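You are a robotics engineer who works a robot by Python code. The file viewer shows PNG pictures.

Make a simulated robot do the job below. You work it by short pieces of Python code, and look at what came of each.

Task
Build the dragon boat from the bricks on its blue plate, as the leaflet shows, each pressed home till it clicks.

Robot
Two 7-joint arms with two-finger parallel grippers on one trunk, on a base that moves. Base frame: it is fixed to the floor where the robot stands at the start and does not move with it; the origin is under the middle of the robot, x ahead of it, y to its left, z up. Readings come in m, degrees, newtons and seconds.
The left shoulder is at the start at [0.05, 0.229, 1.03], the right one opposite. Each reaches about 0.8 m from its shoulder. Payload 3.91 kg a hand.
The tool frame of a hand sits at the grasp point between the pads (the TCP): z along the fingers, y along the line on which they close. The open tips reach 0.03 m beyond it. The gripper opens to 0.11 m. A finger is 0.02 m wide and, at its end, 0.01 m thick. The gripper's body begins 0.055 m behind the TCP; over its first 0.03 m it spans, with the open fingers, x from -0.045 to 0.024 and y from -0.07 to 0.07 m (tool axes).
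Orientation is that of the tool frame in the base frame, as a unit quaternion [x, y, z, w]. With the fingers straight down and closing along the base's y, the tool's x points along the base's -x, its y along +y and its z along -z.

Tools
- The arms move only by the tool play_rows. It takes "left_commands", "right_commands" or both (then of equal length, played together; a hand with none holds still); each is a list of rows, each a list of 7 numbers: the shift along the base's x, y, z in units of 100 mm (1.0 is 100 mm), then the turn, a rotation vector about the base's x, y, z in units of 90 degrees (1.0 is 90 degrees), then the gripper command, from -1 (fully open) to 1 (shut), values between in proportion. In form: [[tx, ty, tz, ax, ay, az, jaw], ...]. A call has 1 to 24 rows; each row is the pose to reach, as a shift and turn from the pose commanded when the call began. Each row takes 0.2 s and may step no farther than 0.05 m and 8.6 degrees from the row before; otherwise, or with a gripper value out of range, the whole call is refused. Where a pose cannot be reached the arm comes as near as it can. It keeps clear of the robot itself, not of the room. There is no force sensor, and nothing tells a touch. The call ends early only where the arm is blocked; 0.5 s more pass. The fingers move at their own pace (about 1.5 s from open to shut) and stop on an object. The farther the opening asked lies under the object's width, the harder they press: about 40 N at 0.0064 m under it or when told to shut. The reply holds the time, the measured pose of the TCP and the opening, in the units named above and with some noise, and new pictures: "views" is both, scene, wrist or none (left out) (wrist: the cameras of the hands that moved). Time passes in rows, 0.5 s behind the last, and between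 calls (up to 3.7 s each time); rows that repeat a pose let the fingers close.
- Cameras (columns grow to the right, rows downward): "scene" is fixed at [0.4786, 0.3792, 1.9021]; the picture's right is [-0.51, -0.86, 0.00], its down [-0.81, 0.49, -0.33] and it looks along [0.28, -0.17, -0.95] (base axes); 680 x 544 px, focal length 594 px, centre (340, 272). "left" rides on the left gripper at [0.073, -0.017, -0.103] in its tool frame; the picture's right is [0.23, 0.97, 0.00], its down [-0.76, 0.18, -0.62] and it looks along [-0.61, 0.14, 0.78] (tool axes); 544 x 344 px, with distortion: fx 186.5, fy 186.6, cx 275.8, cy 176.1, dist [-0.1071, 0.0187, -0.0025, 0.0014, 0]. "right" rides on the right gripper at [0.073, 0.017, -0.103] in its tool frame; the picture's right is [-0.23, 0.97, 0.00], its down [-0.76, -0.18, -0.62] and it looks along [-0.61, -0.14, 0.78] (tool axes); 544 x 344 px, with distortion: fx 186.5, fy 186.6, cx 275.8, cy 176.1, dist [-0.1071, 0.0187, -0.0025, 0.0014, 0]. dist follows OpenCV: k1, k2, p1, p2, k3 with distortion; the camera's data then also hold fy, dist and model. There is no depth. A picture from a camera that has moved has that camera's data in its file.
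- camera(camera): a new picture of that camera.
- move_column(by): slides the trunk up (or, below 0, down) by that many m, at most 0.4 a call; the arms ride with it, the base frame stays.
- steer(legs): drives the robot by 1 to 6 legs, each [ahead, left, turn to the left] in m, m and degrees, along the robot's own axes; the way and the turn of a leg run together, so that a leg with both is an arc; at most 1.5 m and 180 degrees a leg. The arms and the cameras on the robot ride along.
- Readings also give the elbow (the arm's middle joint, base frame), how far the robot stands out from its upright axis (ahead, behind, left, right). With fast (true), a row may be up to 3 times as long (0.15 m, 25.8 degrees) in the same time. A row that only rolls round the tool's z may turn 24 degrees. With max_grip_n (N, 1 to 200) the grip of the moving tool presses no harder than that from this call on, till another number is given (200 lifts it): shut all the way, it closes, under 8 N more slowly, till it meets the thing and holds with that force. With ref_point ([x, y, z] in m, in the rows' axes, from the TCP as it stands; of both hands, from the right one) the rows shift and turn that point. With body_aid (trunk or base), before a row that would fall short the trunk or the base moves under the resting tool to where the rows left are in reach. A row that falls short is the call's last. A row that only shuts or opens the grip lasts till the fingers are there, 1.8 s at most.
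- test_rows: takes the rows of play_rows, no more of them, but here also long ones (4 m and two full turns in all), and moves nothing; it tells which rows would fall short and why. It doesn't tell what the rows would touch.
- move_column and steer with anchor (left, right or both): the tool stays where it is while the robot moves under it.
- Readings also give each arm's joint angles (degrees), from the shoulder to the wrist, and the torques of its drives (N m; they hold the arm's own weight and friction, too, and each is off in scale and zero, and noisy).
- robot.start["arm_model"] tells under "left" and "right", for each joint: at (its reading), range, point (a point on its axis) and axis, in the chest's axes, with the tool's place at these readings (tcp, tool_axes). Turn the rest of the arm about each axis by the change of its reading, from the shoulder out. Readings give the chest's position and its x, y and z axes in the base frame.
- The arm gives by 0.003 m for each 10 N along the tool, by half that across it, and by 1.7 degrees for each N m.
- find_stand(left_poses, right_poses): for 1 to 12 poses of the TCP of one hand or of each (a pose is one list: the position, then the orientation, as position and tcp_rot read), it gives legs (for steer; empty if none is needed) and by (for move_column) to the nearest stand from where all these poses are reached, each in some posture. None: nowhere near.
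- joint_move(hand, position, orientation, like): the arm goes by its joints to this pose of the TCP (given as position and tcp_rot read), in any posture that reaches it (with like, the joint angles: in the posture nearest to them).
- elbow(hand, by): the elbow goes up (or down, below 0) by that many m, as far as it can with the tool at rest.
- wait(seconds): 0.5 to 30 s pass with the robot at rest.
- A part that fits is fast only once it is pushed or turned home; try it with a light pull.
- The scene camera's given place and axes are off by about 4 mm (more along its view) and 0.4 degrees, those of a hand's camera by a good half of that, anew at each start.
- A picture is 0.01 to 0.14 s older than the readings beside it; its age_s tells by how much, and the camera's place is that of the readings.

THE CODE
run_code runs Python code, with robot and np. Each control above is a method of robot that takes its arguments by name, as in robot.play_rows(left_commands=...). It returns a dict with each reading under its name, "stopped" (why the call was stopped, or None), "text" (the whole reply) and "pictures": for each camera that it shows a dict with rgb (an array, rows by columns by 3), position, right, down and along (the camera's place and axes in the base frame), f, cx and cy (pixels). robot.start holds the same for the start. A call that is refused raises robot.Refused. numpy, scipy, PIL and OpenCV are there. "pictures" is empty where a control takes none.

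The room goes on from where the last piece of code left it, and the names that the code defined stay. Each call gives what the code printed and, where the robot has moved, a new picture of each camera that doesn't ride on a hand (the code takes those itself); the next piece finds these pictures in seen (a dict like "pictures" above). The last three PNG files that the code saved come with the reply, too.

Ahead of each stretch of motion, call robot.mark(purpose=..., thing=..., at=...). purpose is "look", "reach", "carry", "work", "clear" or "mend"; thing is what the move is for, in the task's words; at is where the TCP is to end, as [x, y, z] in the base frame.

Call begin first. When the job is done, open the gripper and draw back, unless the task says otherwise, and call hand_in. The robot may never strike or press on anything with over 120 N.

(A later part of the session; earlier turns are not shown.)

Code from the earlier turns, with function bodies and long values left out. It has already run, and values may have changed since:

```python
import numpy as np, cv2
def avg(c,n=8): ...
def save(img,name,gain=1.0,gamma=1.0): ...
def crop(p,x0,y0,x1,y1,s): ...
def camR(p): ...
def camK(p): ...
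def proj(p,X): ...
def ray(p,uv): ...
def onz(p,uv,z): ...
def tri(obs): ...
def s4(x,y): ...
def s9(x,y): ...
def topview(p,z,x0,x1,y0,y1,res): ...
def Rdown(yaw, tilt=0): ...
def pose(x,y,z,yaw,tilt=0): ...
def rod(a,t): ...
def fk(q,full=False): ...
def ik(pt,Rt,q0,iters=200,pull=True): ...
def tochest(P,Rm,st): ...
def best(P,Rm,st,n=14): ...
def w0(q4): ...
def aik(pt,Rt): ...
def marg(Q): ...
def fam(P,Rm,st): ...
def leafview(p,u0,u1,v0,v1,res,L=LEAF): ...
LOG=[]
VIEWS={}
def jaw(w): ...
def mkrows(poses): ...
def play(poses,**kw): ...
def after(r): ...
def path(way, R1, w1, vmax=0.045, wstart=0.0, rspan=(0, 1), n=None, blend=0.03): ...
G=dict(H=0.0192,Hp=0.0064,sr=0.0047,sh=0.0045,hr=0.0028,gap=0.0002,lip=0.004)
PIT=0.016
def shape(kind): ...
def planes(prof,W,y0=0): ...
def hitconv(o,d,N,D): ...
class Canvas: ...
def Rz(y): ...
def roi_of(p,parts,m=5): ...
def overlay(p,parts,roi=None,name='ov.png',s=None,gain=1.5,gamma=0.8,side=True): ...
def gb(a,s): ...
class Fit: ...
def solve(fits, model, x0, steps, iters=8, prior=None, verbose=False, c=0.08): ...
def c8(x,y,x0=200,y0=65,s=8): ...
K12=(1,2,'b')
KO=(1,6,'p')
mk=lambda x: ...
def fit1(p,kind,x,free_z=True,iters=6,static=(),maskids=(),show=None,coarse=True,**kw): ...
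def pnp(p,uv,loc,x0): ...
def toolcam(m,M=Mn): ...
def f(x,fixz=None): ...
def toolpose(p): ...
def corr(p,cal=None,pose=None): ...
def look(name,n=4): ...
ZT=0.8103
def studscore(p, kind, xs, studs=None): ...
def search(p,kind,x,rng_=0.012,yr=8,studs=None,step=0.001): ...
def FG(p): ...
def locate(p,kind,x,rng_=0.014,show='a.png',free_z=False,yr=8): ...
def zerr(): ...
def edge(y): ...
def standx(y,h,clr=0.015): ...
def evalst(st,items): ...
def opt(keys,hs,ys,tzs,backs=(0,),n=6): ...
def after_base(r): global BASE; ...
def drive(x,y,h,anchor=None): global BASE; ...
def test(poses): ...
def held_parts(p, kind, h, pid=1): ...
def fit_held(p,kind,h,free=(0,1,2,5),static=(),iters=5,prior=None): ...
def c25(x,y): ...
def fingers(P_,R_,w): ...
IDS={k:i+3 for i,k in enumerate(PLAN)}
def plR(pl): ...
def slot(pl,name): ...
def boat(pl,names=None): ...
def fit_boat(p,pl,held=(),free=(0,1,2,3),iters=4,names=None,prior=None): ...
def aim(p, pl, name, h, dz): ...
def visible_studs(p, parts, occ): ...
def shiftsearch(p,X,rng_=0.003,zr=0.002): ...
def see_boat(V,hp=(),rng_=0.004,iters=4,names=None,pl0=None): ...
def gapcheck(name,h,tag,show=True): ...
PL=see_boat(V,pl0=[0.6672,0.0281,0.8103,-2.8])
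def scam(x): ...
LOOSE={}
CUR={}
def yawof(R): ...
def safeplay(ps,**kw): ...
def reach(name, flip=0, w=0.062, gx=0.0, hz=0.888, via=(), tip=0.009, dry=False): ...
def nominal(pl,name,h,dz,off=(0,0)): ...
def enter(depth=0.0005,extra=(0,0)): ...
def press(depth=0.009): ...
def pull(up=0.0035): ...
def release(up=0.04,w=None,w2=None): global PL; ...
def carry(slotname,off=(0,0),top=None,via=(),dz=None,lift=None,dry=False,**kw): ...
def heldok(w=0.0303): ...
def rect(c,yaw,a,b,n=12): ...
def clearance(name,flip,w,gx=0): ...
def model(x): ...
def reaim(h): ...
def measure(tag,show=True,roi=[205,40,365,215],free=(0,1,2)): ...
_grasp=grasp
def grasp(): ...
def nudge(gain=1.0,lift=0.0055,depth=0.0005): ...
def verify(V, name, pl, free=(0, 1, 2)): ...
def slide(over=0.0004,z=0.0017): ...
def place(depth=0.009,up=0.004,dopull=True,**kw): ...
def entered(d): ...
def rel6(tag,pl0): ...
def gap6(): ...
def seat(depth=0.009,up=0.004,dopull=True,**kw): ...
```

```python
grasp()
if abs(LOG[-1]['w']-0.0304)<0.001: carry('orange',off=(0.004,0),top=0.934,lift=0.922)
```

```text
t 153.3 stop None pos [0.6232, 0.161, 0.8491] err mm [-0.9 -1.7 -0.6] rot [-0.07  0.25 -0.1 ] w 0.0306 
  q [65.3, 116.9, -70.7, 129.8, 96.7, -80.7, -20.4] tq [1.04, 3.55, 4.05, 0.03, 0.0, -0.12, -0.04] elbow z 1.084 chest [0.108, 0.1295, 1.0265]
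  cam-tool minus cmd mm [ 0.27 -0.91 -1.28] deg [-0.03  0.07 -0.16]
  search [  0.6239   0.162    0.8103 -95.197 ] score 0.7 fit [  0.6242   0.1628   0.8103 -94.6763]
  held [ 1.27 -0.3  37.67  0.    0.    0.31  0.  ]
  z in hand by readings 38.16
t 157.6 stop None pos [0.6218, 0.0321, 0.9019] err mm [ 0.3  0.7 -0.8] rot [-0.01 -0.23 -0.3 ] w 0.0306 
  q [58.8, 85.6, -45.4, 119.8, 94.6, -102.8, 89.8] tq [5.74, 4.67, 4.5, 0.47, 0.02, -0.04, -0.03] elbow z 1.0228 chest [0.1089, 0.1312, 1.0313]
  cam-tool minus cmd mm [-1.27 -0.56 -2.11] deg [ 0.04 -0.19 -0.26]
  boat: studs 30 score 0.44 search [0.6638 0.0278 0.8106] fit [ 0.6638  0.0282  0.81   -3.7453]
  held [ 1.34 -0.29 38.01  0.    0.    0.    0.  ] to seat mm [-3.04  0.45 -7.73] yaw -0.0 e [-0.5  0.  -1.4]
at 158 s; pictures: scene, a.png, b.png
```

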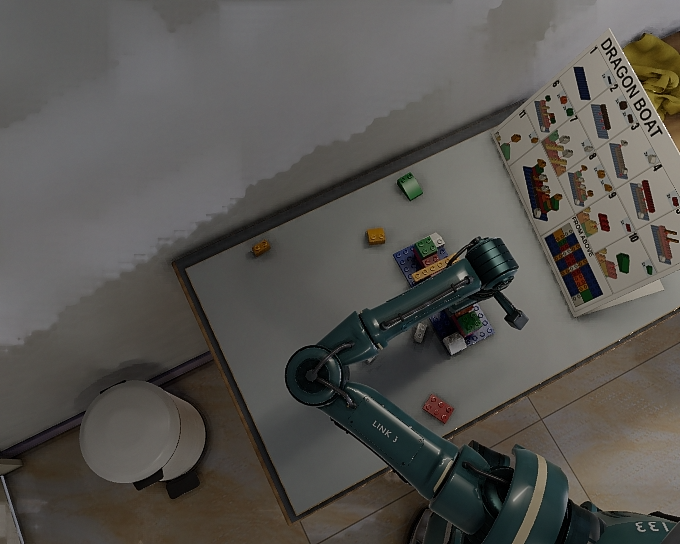

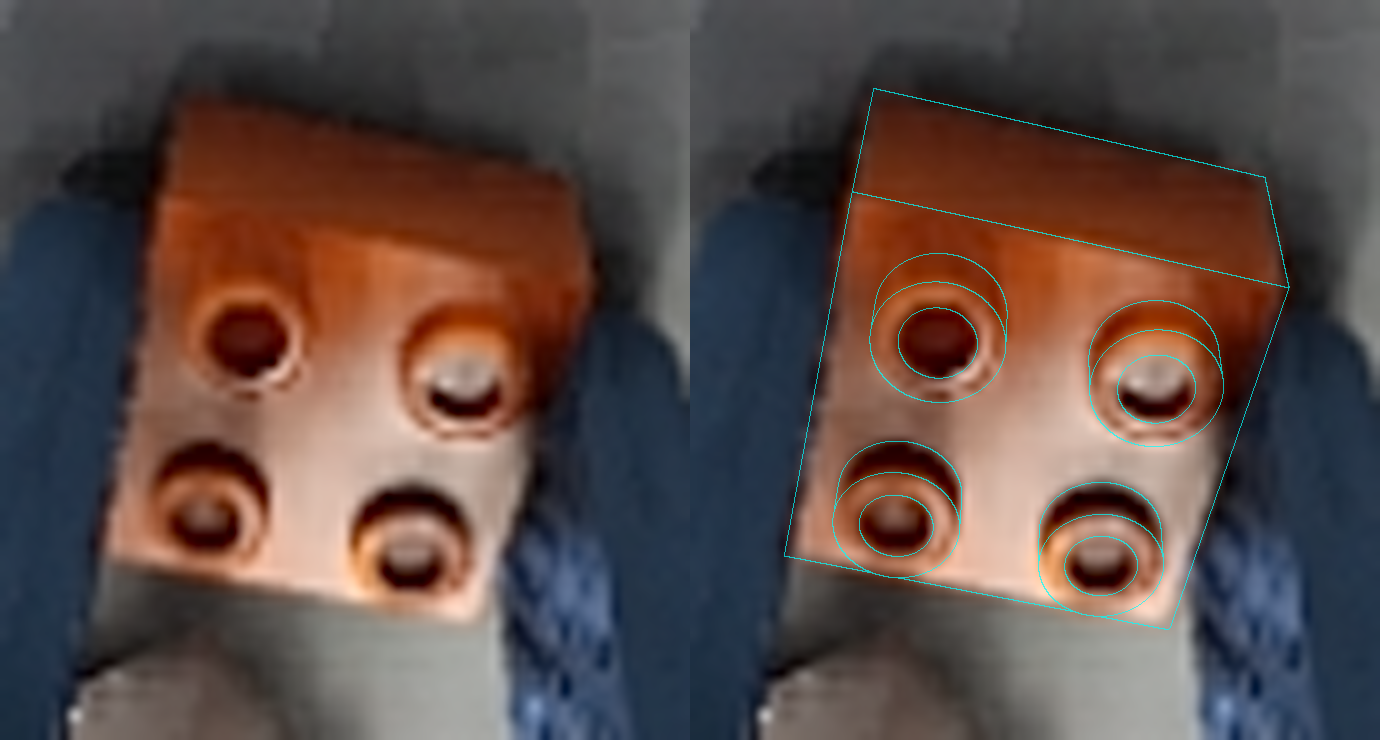

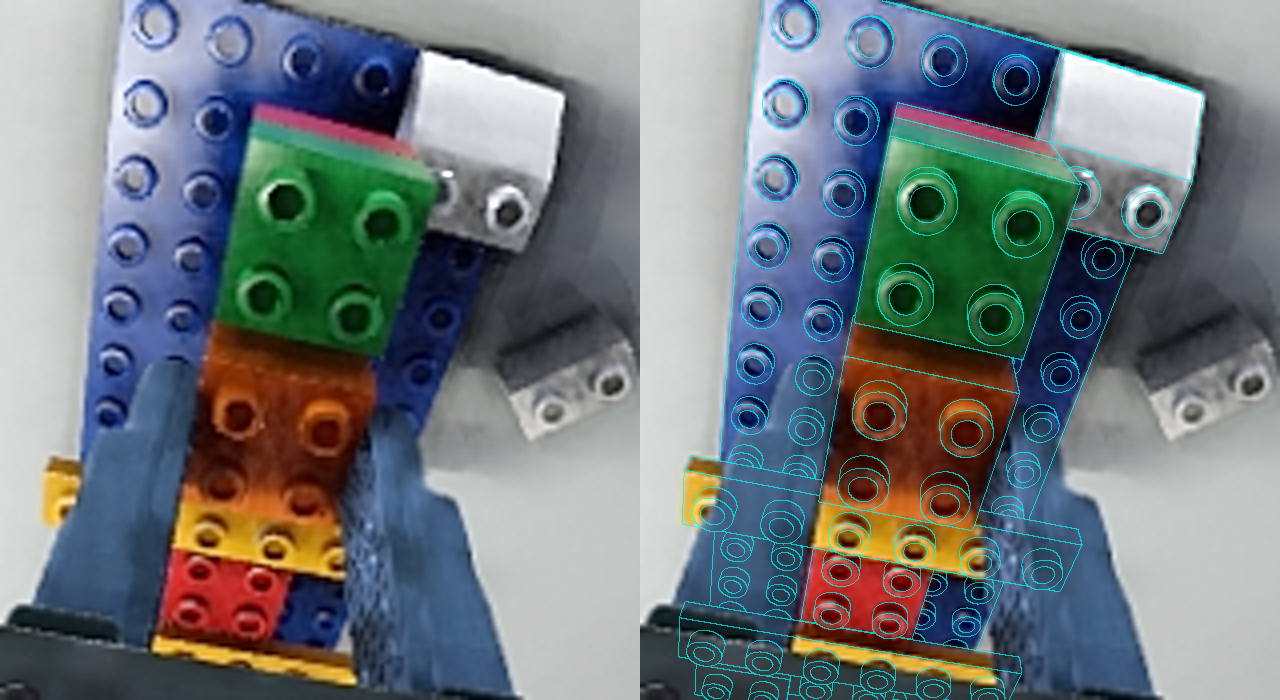

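```python
BIAS=np.array([0.0003,-0.00015,-0.0002])
ok=place(depth=0.008,up=0.004)
```

```text
t 158.7 stop None pos [0.6181, 0.0318, 0.897] err mm [-0.5 -0.1  2.8] rot [-0.   -0.11 -0.06] w 0.0306 
  q [58.0, 86.0, -45.8, 120.6, 94.3, -101.5, 90.2] tq [3.72, 4.14, 2.85, 0.63, -0.09, 0.01, -0.05] elbow z 1.0218 chest [0.1084, 0.1314, 1.0315]
  cam-tool minus cmd mm [ 0.74 -0.22  1.94] deg [-0.14 -0.23 -0.13]
  boat: studs 30 score 0.45 search [0.6663 0.0281 0.8103] fit [ 0.6661  0.0285  0.8103 -3.6373]
  held [ 1.24 -0.25 37.99  0.    0.    0.    0.  ] to seat mm [-0.01  0.06 -3.06] yaw -0.02 e [ 0.1 -0.2  2.3]
t 159.2 stop None pos [0.6171, 0.0328, 0.8944] err mm [-1.5  0.9  7.7] rot [-0.35 -0.1  -0.06] w 0.0306 
  q [57.4, 86.5, -46.1, 120.6, 94.1, -100.4, 89.8] tq [0.35, 3.76, -0.4, 0.14, -0.39, -0.21, -0.1] elbow z 1.0239 chest [0.1078, 0.13, 1.0318]
  cam-tool minus cmd mm [-1.11 -0.15  6.56] deg [-0.31 -0.2  -0.15]
  boat: studs 26 score 0.46 search [0.6643 0.0281 0.8106] fit [ 0.6643  0.0284  0.8104 -3.6502]
  held [ 1.18 -0.3  37.99  0.    0.    0.    0.  ] to seat mm [-0.08  0.09 -0.06] yaw -0.02 e [-1.3  0.4  7.1]
  drop mm 3.0
t 160.0 stop None pos [0.617, 0.031, 0.8976] err mm [-1.6 -0.9 -1.1] rot [ 0.    0.   -0.18] w 0.0306 
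  q [58.0, 85.9, -45.5, 120.4, 94.6, -101.9, 90.1] tq [6.93, 4.19, 5.65, 0.22, -0.08, -0.17, 0.0] elbow z 1.0243 chest [0.1092, 0.1297, 1.0317]
  cam-tool minus cmd mm [ 0.75  1.44 -3.08] deg [ 0.04  0.04 -0.11]
  boat: studs 31 score 0.43 search [0.6658 0.0298 0.8131] fit [ 0.6659  0.0303  0.8128 -3.5805]
  held [ 1.24 -0.28 37.93  0.    0.    0.    0.  ] to seat mm [-0.06  0.13 -0.09] yaw 0.01 e [-0.4  0.3 -2.1]
  plate z rise mm 2.5
OK
at 160 s; pictures: scene, b.png
```

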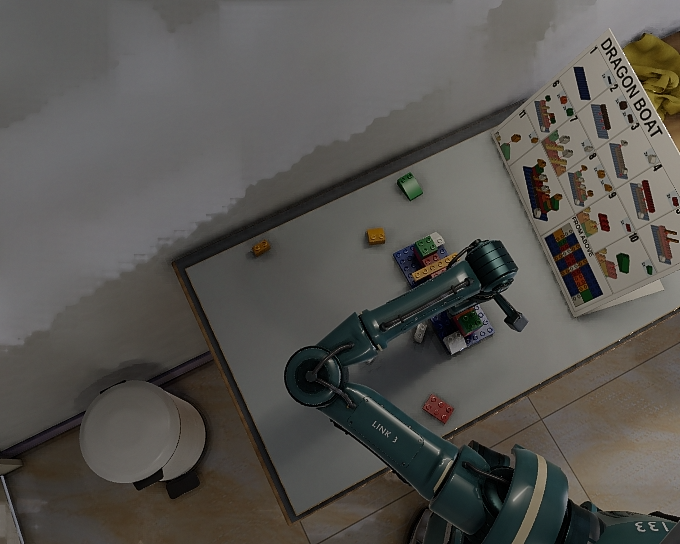

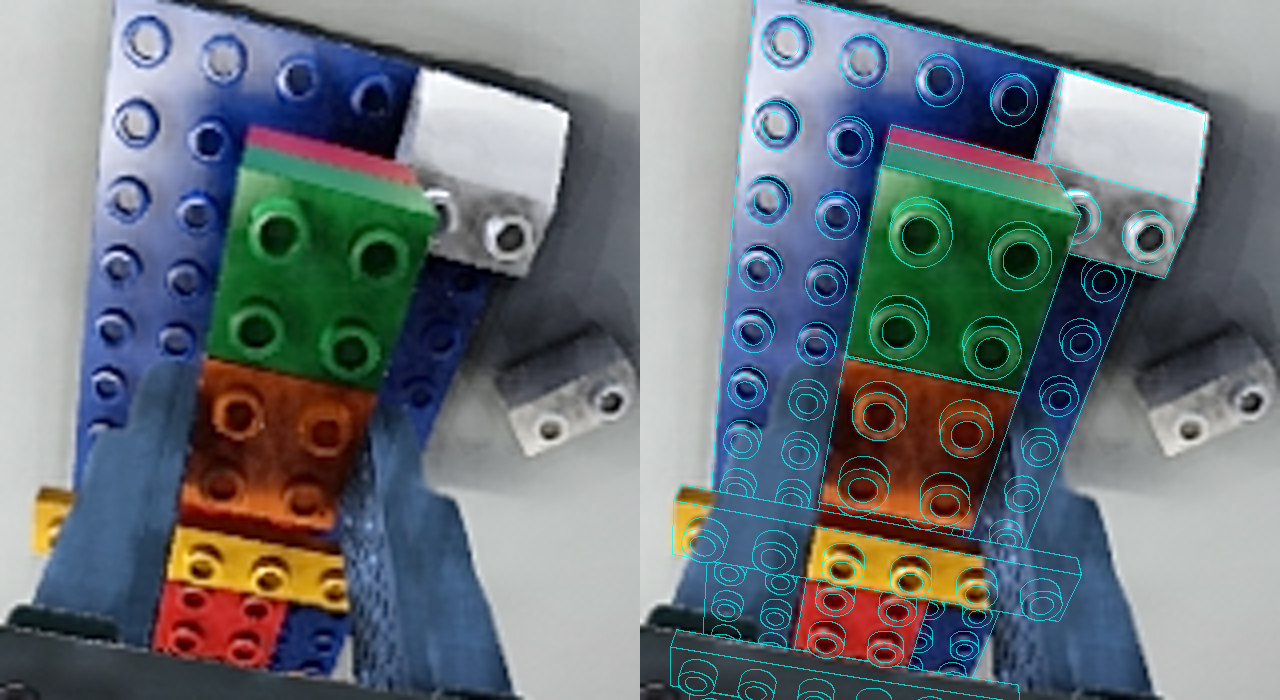

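```python
release(up=0.036)
def clear_boat(c,yaw,w,ztip):
    out=[]
    for pid,k,pos,R in boat(PL):
        prof,W,hh,st=shape(k);top=pos[2]+hh+G['sh']
        if top<ztip-0.002: continue
        th,hw=(0.017,0.012) if top>ztip+0.022 else (0.0105,0.0105)
        F=np.vstack([rect(np.r_[c[:2],0]+Rz(yaw)@[0,s*(w/2+0.001+th/2),0],yaw,hw,th/2) for s in(-1,1)])
        L=np.abs((F-pos[:2])@R[:2,:2])-[k[0]*PIT/2,k[1]*PIT/2]
        out.append((round(float((np.linalg.norm(np.maximum(L,0),axis=1)+np.minimum(L.max(1),0)).min()*1000),1),pid))
    return sorted(out)[:3]
x=LOOSE['w12A'];print(IDS)
for w in(0.042,0.046): print(w,clear_boat(x,x[3],w,0.8185),clearance('w12A',0,w))
print('across',clear_boat(x,x[3]-90,0.032,0.8185))
print(clearance('w12B',0,0.054))
```

```text
t 161.6 stop None pos [0.6177, 0.0324, 0.9286] err mm [-0.9  0.5 -2.1] rot [ 0.    0.   -0.18] w 0.0512 
  q [61.5, 84.0, -42.3, 118.9, 97.1, -108.3, 90.8] tq [6.56, 3.12, 4.66, 0.01, 0.05, -0.18, -0.01] elbow z 1.0207 chest [0.1091, 0.1297, 1.0319]
  cam-tool minus cmd mm [-0.73 -0.06 -2.39] deg [-0.18  0.09 -0.18]
  boat: studs 49 score 0.38 search [0.6642 0.0278 0.8098] fit [ 0.6639  0.0278  0.81   -3.7196]
  PL [ 0.6641  0.028   0.8103 -3.7196]
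{'brownA': 3, 'brown22': 4, 'brownB': 5, 'wsB': 6, 'wsA': 7, 'redN': 8, 'redM': 9, 'redF': 10, 'oarF': 11, 'oarN': 12, 'greenF': 13, 'orange': 14, 'greenN': 15, 'w12F': 16, 'w12N': 17, 'y22': 18, 'yslope': 19, 'red23': 20, 'gslope': 21, 'y12': 22}
0.042 [(0.2, 1), (6.3, 12), (26.4, 8)] [(0.1, 'plate'), (65.9, 'w12B'), (80.8, 'red23')]
0.046 [(-1.3, 1), (4.3, 12), (24.9, 9)] [(-1.4, 'plate'), (64.7, 'w12B'), (79.2, 'red23')]
across [(5.0, 1), (16.6, 7), (31.5, 8)]
[(69.2, 'w12A'), (88.6, 'y22'), (99.8, 'red23')]
at 162 s; pictures: scene, c.png
```

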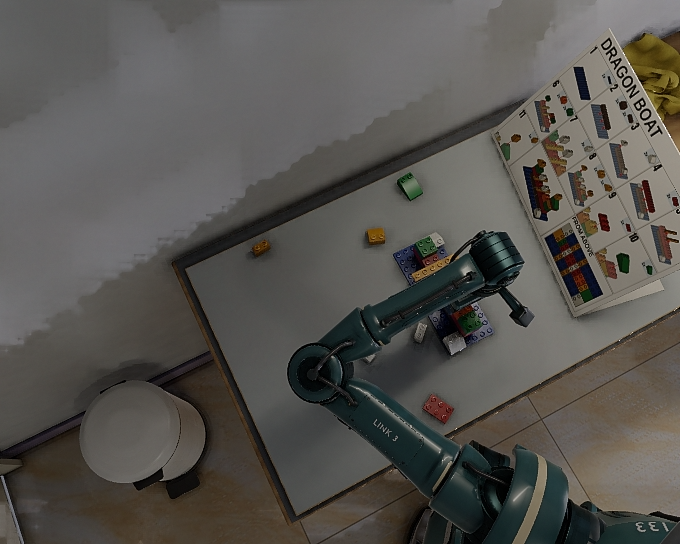

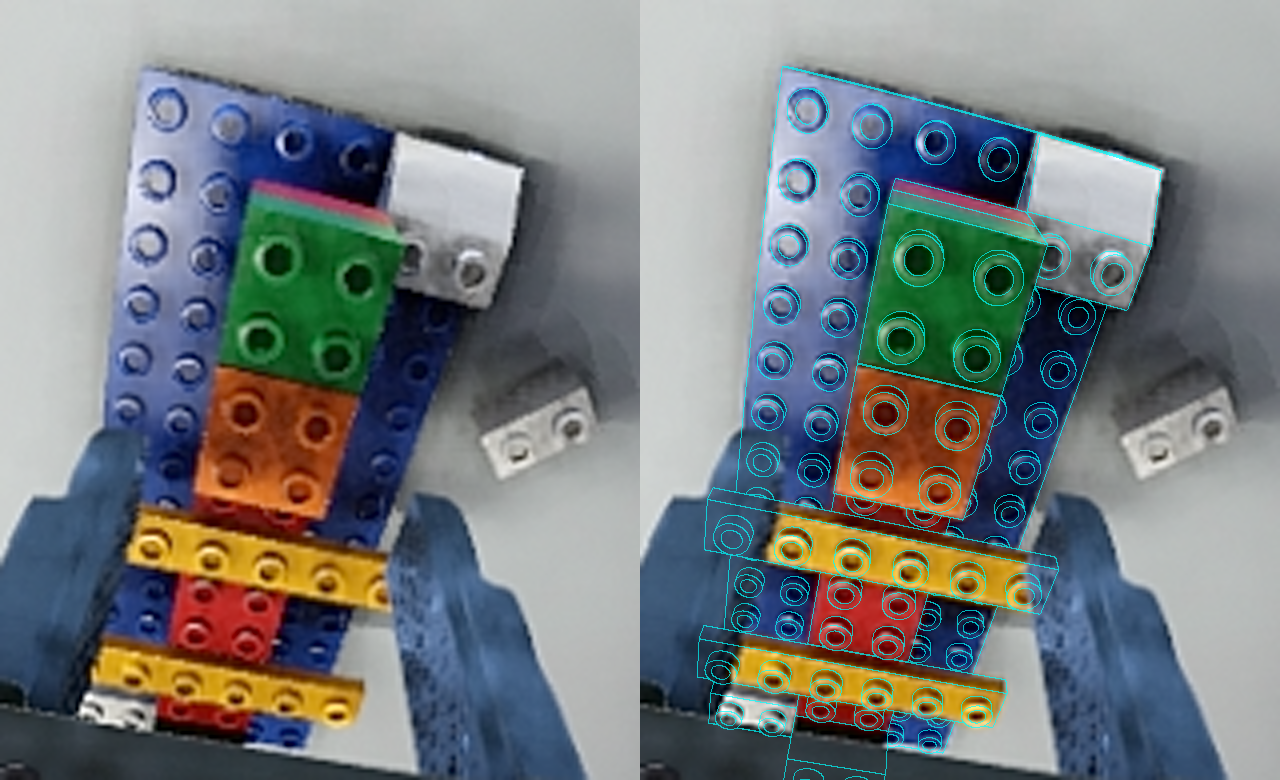

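```python
reach('w12A',w=0.043,hz=0.902,tip=0.010,via=[[0.62,0.108,0.928]],dry=True)
reach('w12A',w=0.043,hz=0.902,tip=0.010,via=[[0.62,0.108,0.928]])
V=CUR['V'];pl=see_boat(V);x=CUR['x']
overlay(V,boat(pl)+[(2,K12,x[:3],Rz(x[3]))]+FG(V),roi=[170,40,345,215],s=4,name='b.png')
PLs=PL.copy();PL=pl.copy();print(clear_boat(x,x[3],0.043,0.8203));PL=PLs
```

```text
6 every row is in reach
t 163.2 stop None pos [0.62, 0.1115, 0.9011] err mm [-0.4  1.2 -0.9] rot [-0.07 -0.15  0.23] w 0.0433 
  q [60.7, 106.9, -53.4, 127.4, 101.5, -91.6, 121.8] tq [2.85, 4.13, 4.5, -0.26, 0.06, -0.04, -0.06] elbow z 1.0776 chest [0.1086, 0.1307, 1.031]
  cam-tool minus cmd mm [-1.67  1.   -2.39] deg [-0.03 -0.18  0.23]
  search [ 0.6207  0.1101  0.8103 40.6658] score 0.64 fit [ 0.6204  0.1098  0.8103 40.1218]
  moved from map mm [-0.  -0.5]
  boat: studs 57 score 0.68 search [0.6661 0.028  0.8093] fit [ 0.6651  0.0284  0.8101 -3.4879]
[(-0.6, 1), (5.8, 12), (25.7, 8)]
at 163 s; pictures: scene, a.png, b.png
```

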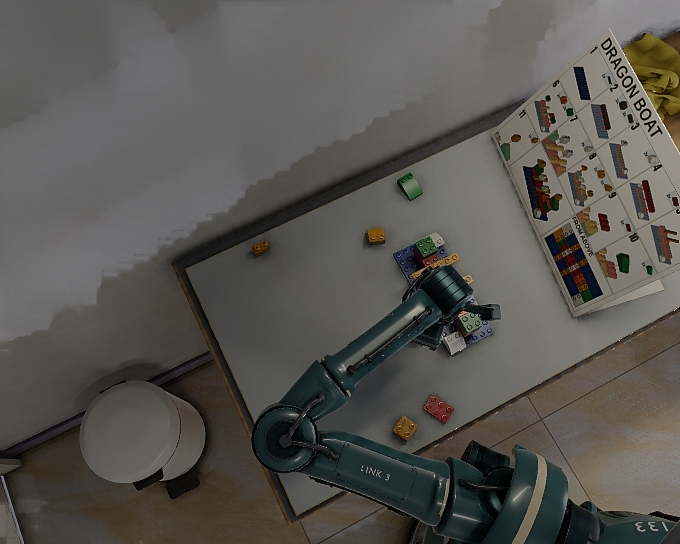

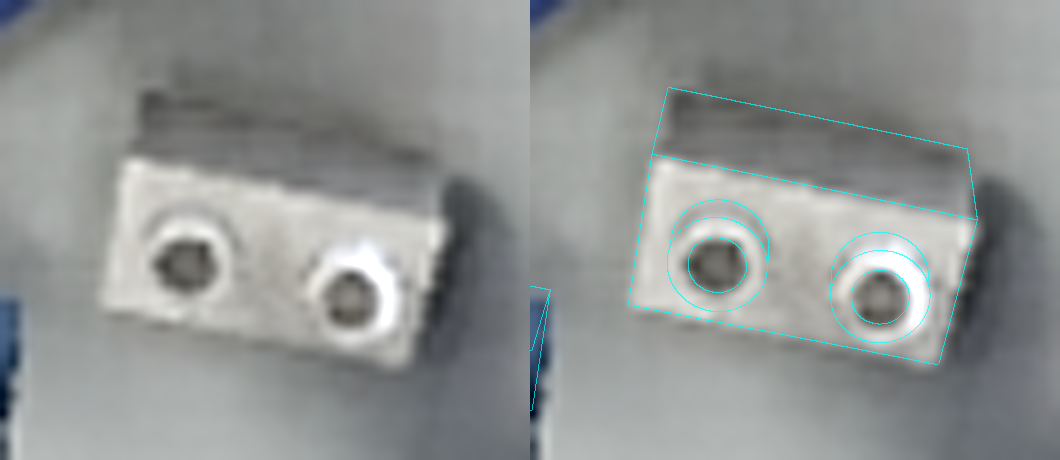

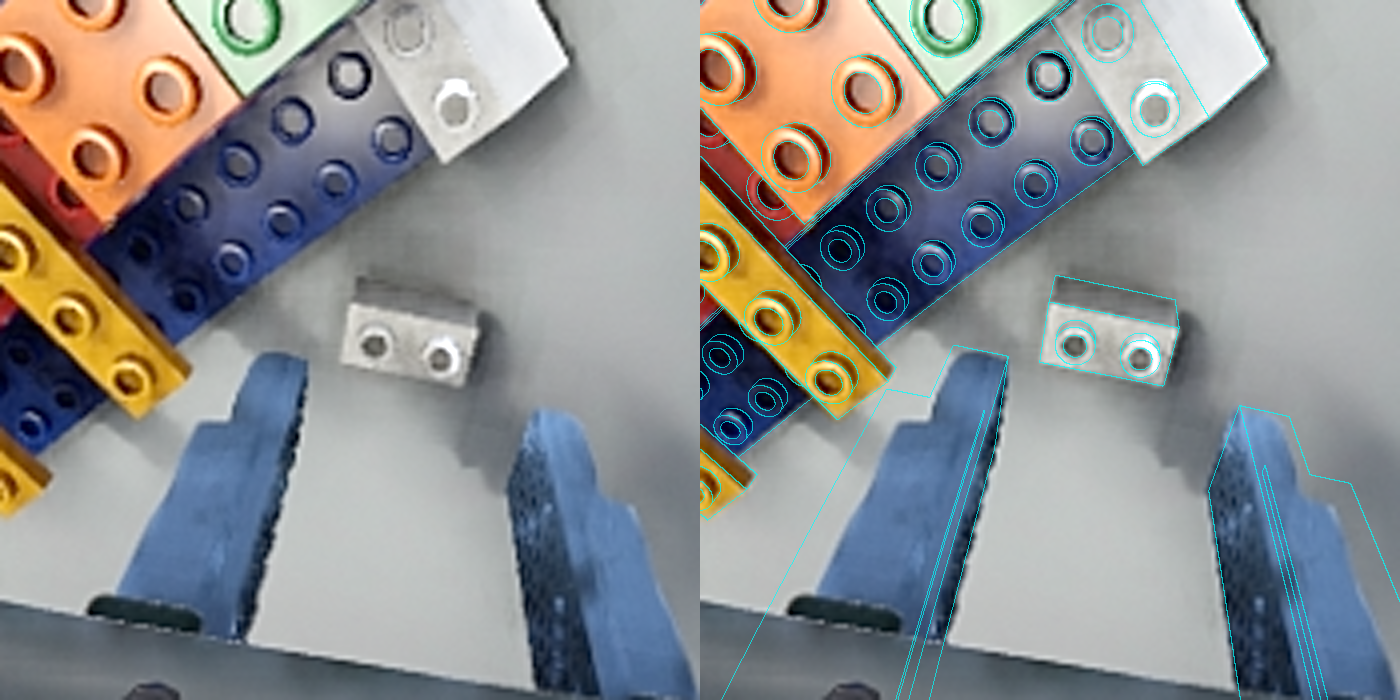

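```python
grasp()
if abs(LOG[-1]['w']-0.0304)<0.0012: carry('w12F',top=0.937,lift=0.935)
```

```text
t 164.9 stop None pos [0.6195, 0.1093, 0.8504] err mm [-1.3 -0.3 -0.3] rot [ 0.04 -0.11  0.12] w 0.0304 
  q [56.4, 106.8, -60.3, 128.1, 95.4, -82.2, 123.3] tq [2.94, 5.14, 4.47, 0.07, 0.06, -0.1, -0.05] elbow z 1.0796 chest [0.1086, 0.1306, 1.031]
  cam-tool minus cmd mm [-1.22  1.6  -0.86] deg [-0.01 -0.05 -0.05]
  search [ 0.6204  0.1116  0.8103 40.1218] score 0.45 fit [ 0.62    0.1111  0.8103 41.1905]
  held [ 1.18 -0.49 37.27  0.    0.   -1.18  0.  ]
  z in hand by readings 39.52
t 167.4 stop None pos [0.7057, 0.0256, 0.9074] err mm [ 0.5 -0.2 -1.3] rot [-0.23  0.01  0.2 ] w 0.0304 
  q [59.0, 80.4, -42.7, 101.0, 88.2, -107.2, 73.2] tq [6.85, 4.53, 4.63, 1.22, -0.03, 0.01, -0.03] elbow z 1.0111 chest [0.1086, 0.1306, 1.031]
  cam-tool minus cmd mm [ 0.96 -0.34 -0.41] deg [-0.14 -0.06  0.18]
  boat: studs 37 score 0.36 search [0.6651 0.0285 0.8118] fit [ 0.6652  0.0289  0.8107 -3.707 ]
  held [-0.2  -0.35 38.66  0.    0.    0.    0.  ] to seat mm [-1.31  1.18 -7.66] yaw 1.02 e [ 0.7 -0.3 -0.8]
at 167 s; pictures: scene, a.png, b.png
```

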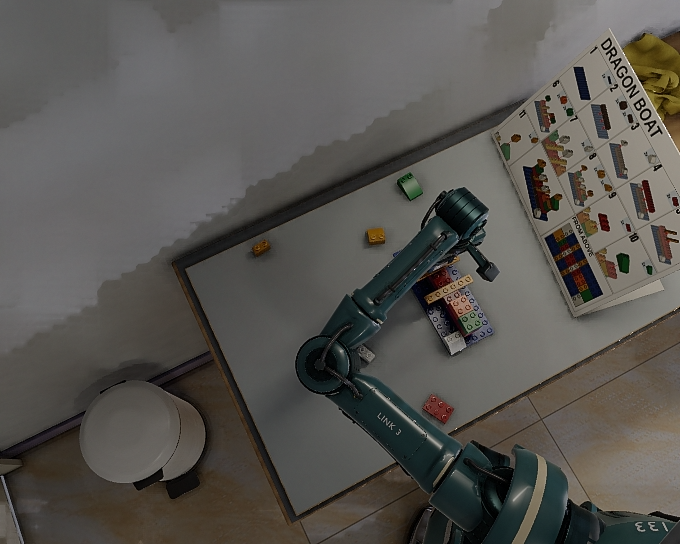

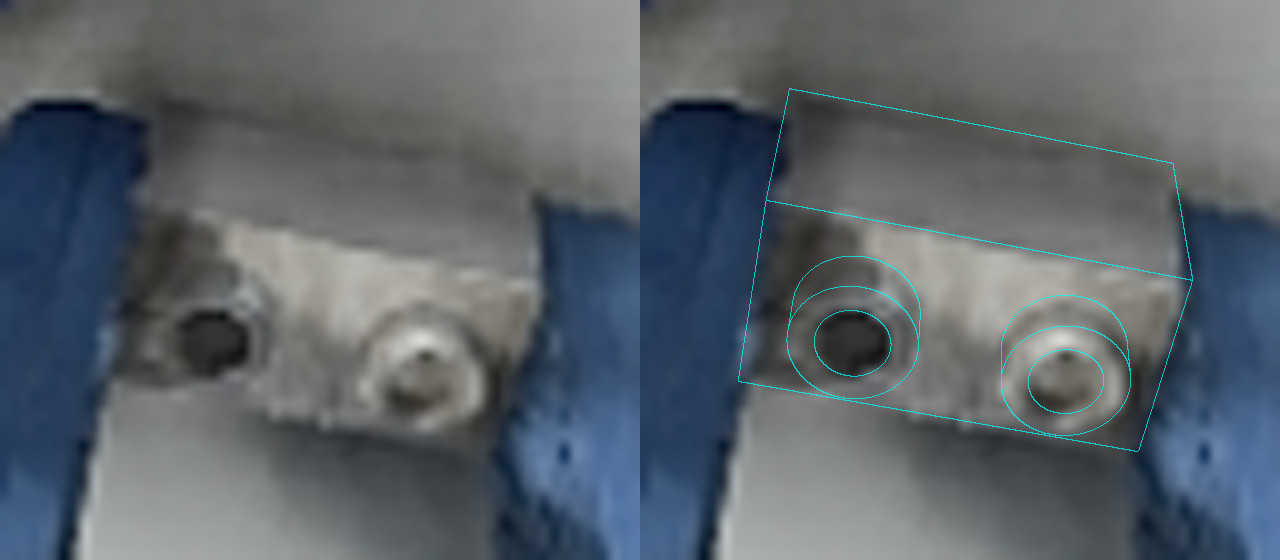

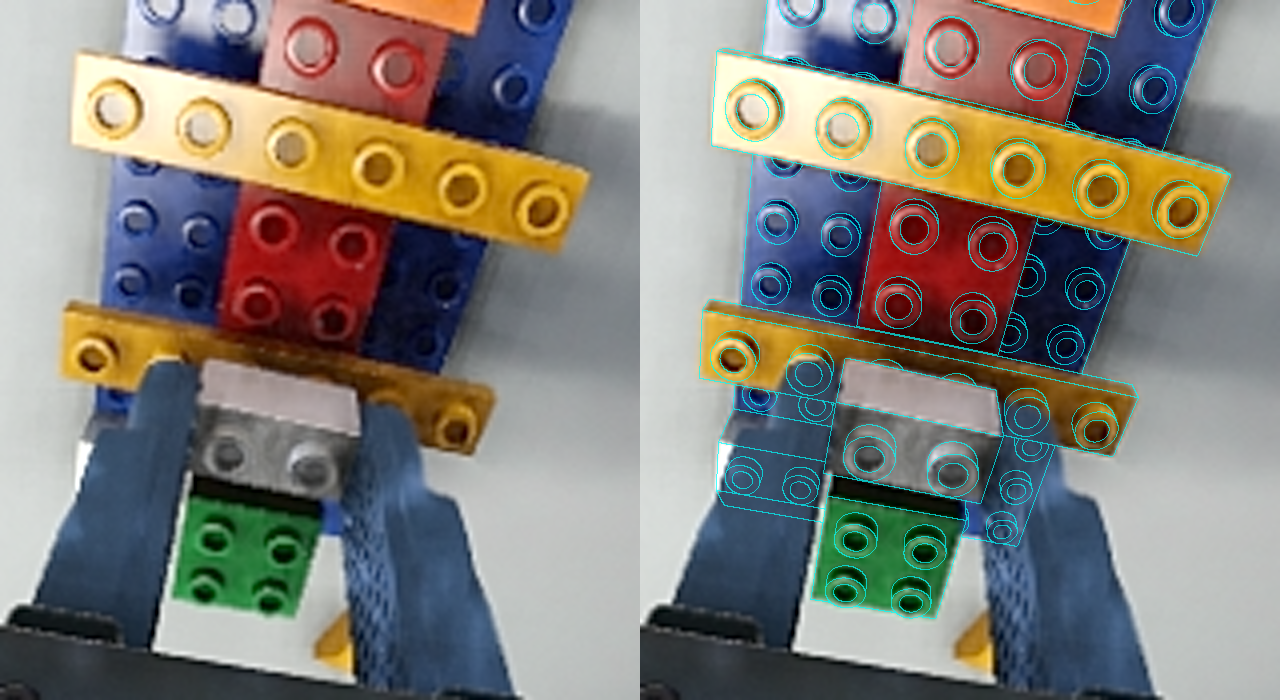

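```python
BIAS=np.array([0.0001,-0.00015,0.0])
ok=place(depth=0.007,up=0.0035)
```

```text
t 168.5 stop None pos [0.7037, 0.0264, 0.9019] err mm [-0.6 -0.4  1.4] rot [-0.13 -0.34  0.1 ] w 0.0304 
  q [58.0, 81.1, -43.0, 101.8, 88.2, -105.8, 74.3] tq [5.92, 3.54, 4.06, 1.29, 0.27, 0.12, -0.1] elbow z 1.0125 chest [0.1084, 0.1308, 1.0311]
  cam-tool minus cmd mm [ 0.17 -1.52  0.81] deg [-0.1  -0.26 -0.01]
  boat: studs 36 score 0.41 search [0.6646 0.0275 0.8106] fit [ 0.6647  0.0278  0.8098 -3.8107]
  held [-0.36 -0.37 38.75  0.    0.    0.    0.  ] to seat mm [-0.42  0.21 -1.53] yaw 0.09 e [-0.2 -1.   1.1]
t 169.1 stop None pos [0.7045, 0.0272, 0.9005] err mm [0.2 0.4 6.5] rot [-0.24 -0.22 -0.02] w 0.0304 
  q [57.6, 81.3, -43.0, 101.8, 88.2, -105.2, 74.1] tq [2.66, 3.03, 1.13, 0.54, 0.21, 0.0, -0.1] elbow z 1.0117 chest [0.1078, 0.1303, 1.0299]
  cam-tool minus cmd mm [ 0.12 -0.24  7.52] deg [-0.23 -0.29 -0.  ]
  boat: studs 36 score 0.42 search [0.6643 0.0285 0.8123] fit [ 0.6646  0.0289  0.8114 -3.7618]
  held [-0.38 -0.36 38.75  0.    0.    0.    0.  ] to seat mm [-0.47  0.14 -0.16] yaw 0.13 e [0.2 0.1 7. ]
  drop mm 1.37
t 169.8 stop None pos [0.7039, 0.0273, 0.9033] err mm [-0.4  0.5 -1.2] rot [-0.23  0.01 -0.24] w 0.0304 
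  q [58.1, 81.0, -42.8, 101.7, 88.4, -106.1, 74.1] tq [8.18, 4.57, 5.51, 0.82, -0.02, -0.16, -0.05] elbow z 1.0111 chest [0.1084, 0.1302, 1.0305]
  cam-tool minus cmd mm [ 0.86 -0.98 -0.79] deg [-0.15 -0.12 -0.21]
  boat: studs 36 score 0.36 search [0.6656 0.028  0.8131] fit [ 0.6652  0.0282  0.8134 -3.8102]
  held [-0.25 -0.36 38.68  0.    0.    0.    0.  ] to seat mm [-0.37  0.13 -0.42] yaw 0.28 e [ 0.2 -0.3 -1. ]
  plate z rise mm 3.1
OK
at 170 s; pictures: scene, b.png
```

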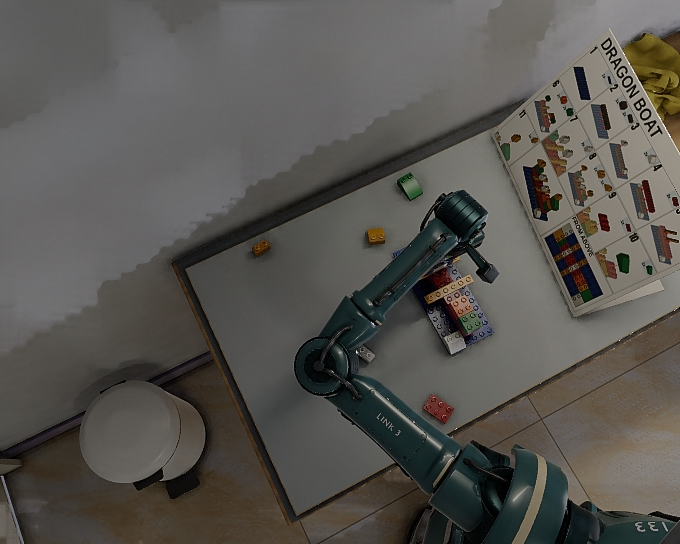

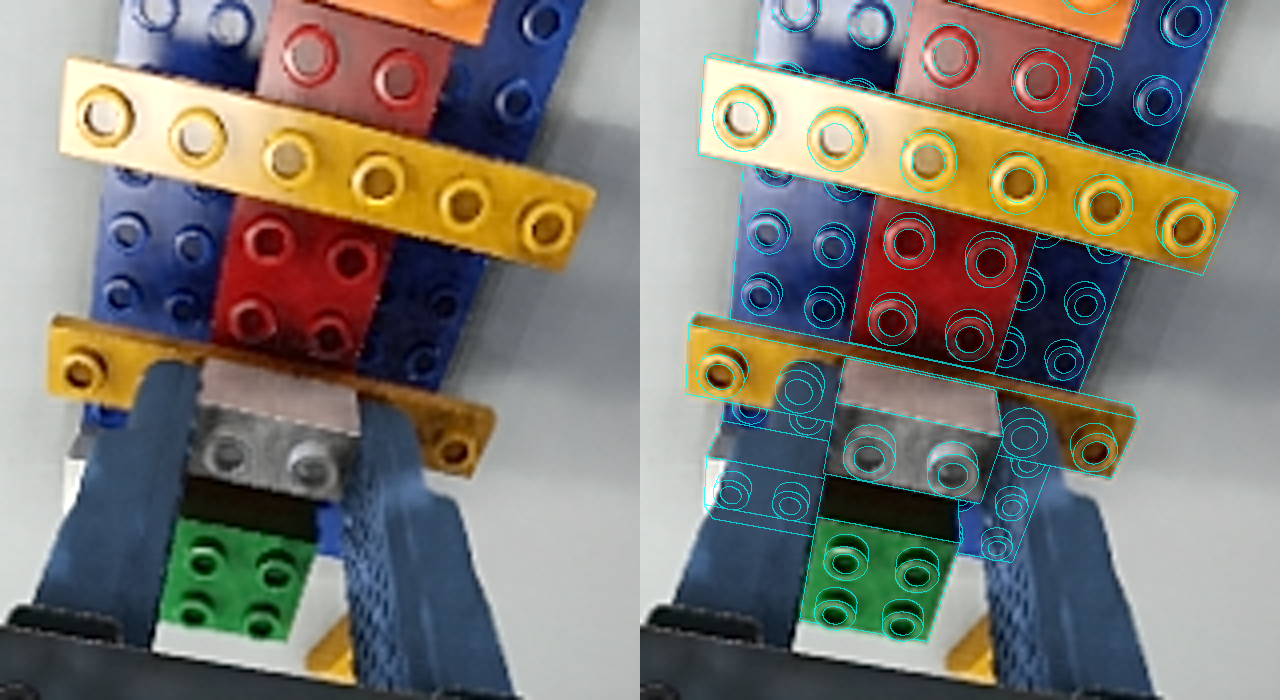

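```python
release(up=0.036)
reach('w12B',w=0.054,tip=0.009,via=[[0.648,0.19,0.925]],dry=True)
reach('w12B',w=0.054,tip=0.009,via=[[0.648,0.19,0.925]])
```

```text
t 171.2 stop None pos [0.7047, 0.027, 0.9369] err mm [ 0.4  0.2 -0.1] rot [-0.23  0.01 -0.24] w 0.0514 
  q [62.2, 79.1, -40.3, 100.1, 88.6, -112.6, 74.1] tq [7.25, 3.67, 4.96, 0.9, -0.02, -0.13, 0.0] elbow z 1.0106 chest [0.1084, 0.1302, 1.0307]
  cam-tool minus cmd mm [ 0.94  0.22 -1.9 ] deg [-0.15 -0.11 -0.21]
  boat: studs 50 score 0.34 search [0.6647 0.0279 0.8108] fit [ 0.6649  0.0284  0.8097 -3.9594]
  PL [ 0.6644  0.0283  0.8103 -3.9594]
10 every row is in reach
t 173.6 stop None pos [0.6373, 0.2192, 0.8883] err mm [-0.8  0.5  0.3] rot [-0.04 -0.25 -0.17] w 0.0546 
  q [68.2, 127.9, -69.3, 126.9, 102.3, -84.5, -10.3] tq [-1.29, 3.19, 4.66, -0.43, -0.06, -0.13, -0.02] elbow z 1.0996 chest [0.1084, 0.1303, 1.03]
  cam-tool minus cmd mm [-0.24  1.61 -0.31] deg [ 0.01 -0.14 -0.15]
  search [  0.6388   0.2185   0.8103 -67.7075] score 0.55 fit [  0.6387   0.2194   0.8103 -70.6805]
  moved from map mm [0.6 0.7]
at 174 s; pictures: scene, c.png, a.png
```

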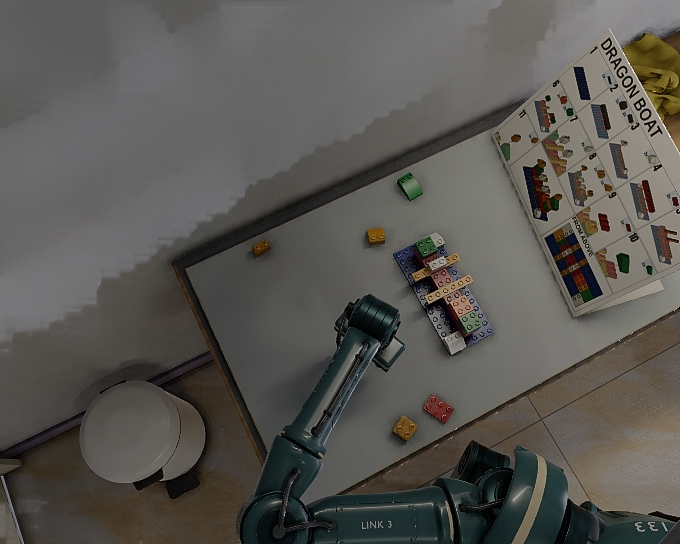

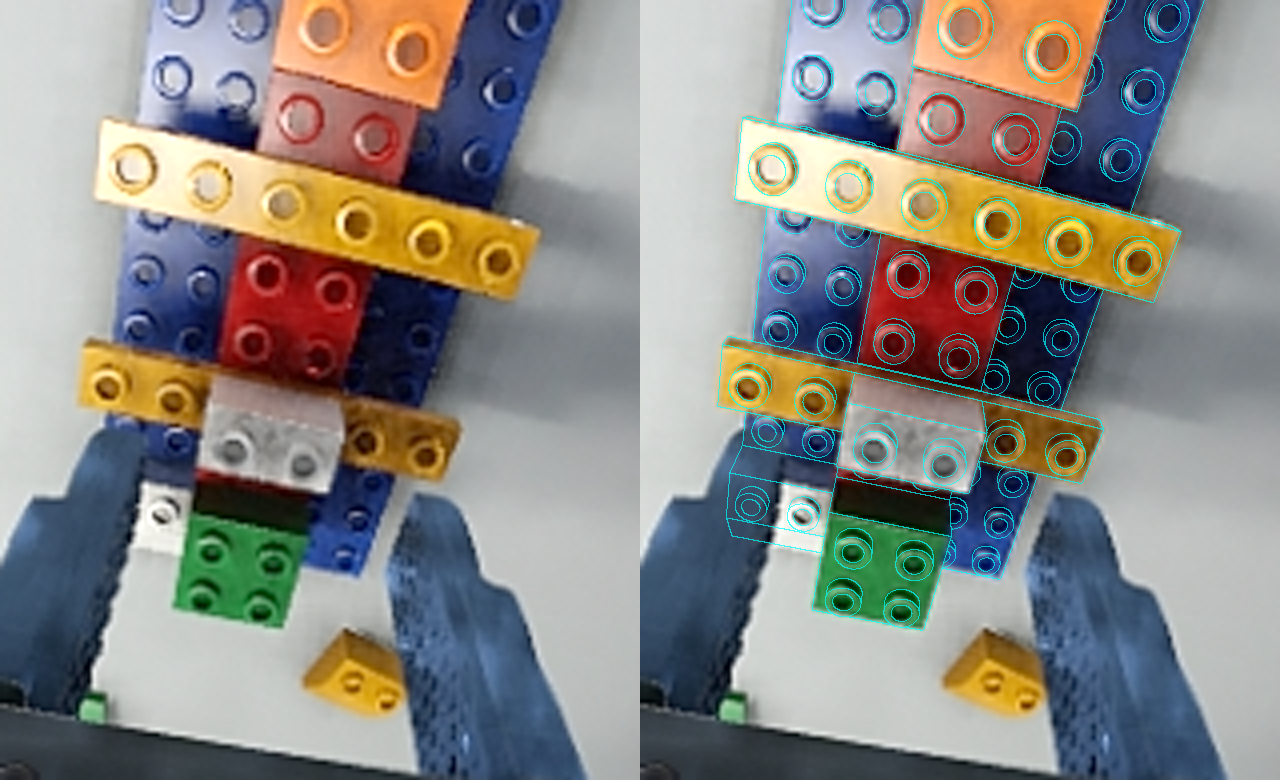

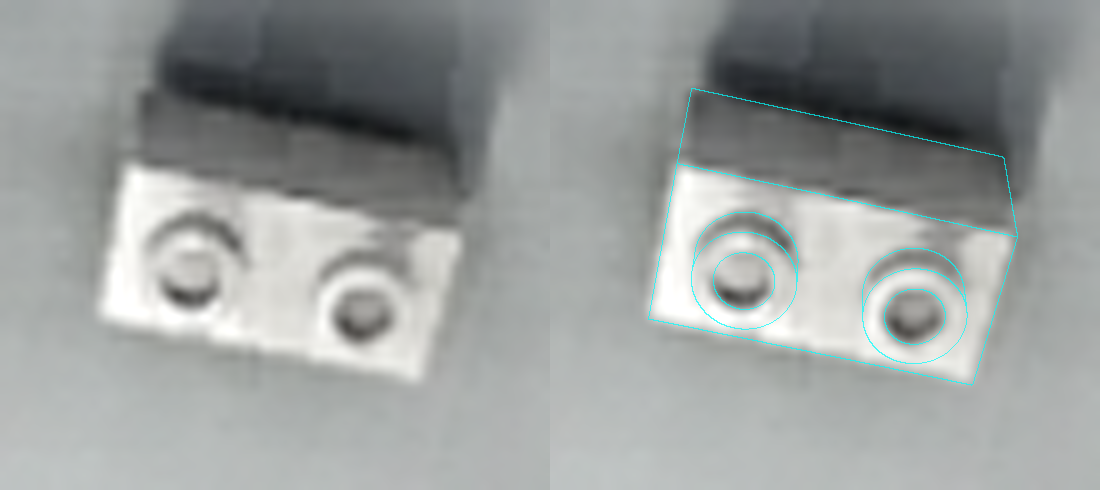

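```python
_grasp2=grasp
def grasp():
    _grasp();V=VIEWS[CUR['name']+'_grasp']
    zz=(V['tp'][2]+LOG[-1]['pos'][2])/2-ZT-0.0003
    wv=0.4 if CUR['kind'][0]*CUR['kind'][1]>=6 else 0.2
    CUR['z0']=(1-wv)*zz+wv*CUR['h'][2];print('  z in hand by readings',round(zz*1000,2))
    h=CUR['h'];h[:3]+=(CUR['z0']-h[2])*np.array([-0.55,0.13,1])
    if CUR['kind']!=KO: h[5]=0
grasp()
if abs(LOG[-1]['w']-0.0304)<0.0012: carry('w12N',top=0.936,lift=0.915)
```

```text
t 175.5 stop None pos [0.6381, 0.2203, 0.8486] err mm [-0.6  1.3 -1.1] rot [ 0.03 -0.16  0.06] w 0.0302 
  q [66.7, 126.7, -76.4, 127.4, 97.5, -77.4, -9.5] tq [-0.7, 3.09, 4.4, -0.32, 0.07, -0.09, -0.07] elbow z 1.1032 chest [0.1084, 0.1302, 1.03]
  cam-tool minus cmd mm [-0.27  0.17 -1.31] deg [ 0.1  -0.15 -0.01]
  search [  0.6389   0.2172   0.8103 -69.1805] score 0.65 fit [  0.6389   0.2176   0.8103 -70.5963]
  held [-2.93  0.08 40.43  0.    0.   -0.35  0.  ]
  z in hand by readings 37.9
t 179.1 stop None pos [0.6544, 0.0281, 0.9075] err mm [-0.2 -1.  -2.3] rot [0.   0.   0.18] w 0.0302 
  q [53.9, 83.3, -38.6, 112.3, 92.2, -105.9, 83.4] tq [6.17, 5.46, 4.73, 0.71, 0.08, 0.02, -0.1] elbow z 1.0137 chest [0.109, 0.1302, 1.0332]
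  cam-tool minus cmd mm [ 0.5  -1.19 -0.38] deg [-0.04 -0.02  0.23]
  boat: studs 40 score 0.38 search [0.6644 0.0273 0.8116] fit [ 0.6641  0.0277  0.8119 -3.7776]
  held [-1.73 -0.15 38.32  0.    0.    0.    0.  ] to seat mm [-0.7   0.48 -8.01] yaw -0.05 e [ 0.2 -1.1 -1.3]
at 179 s; pictures: scene, a.png, b.png
```

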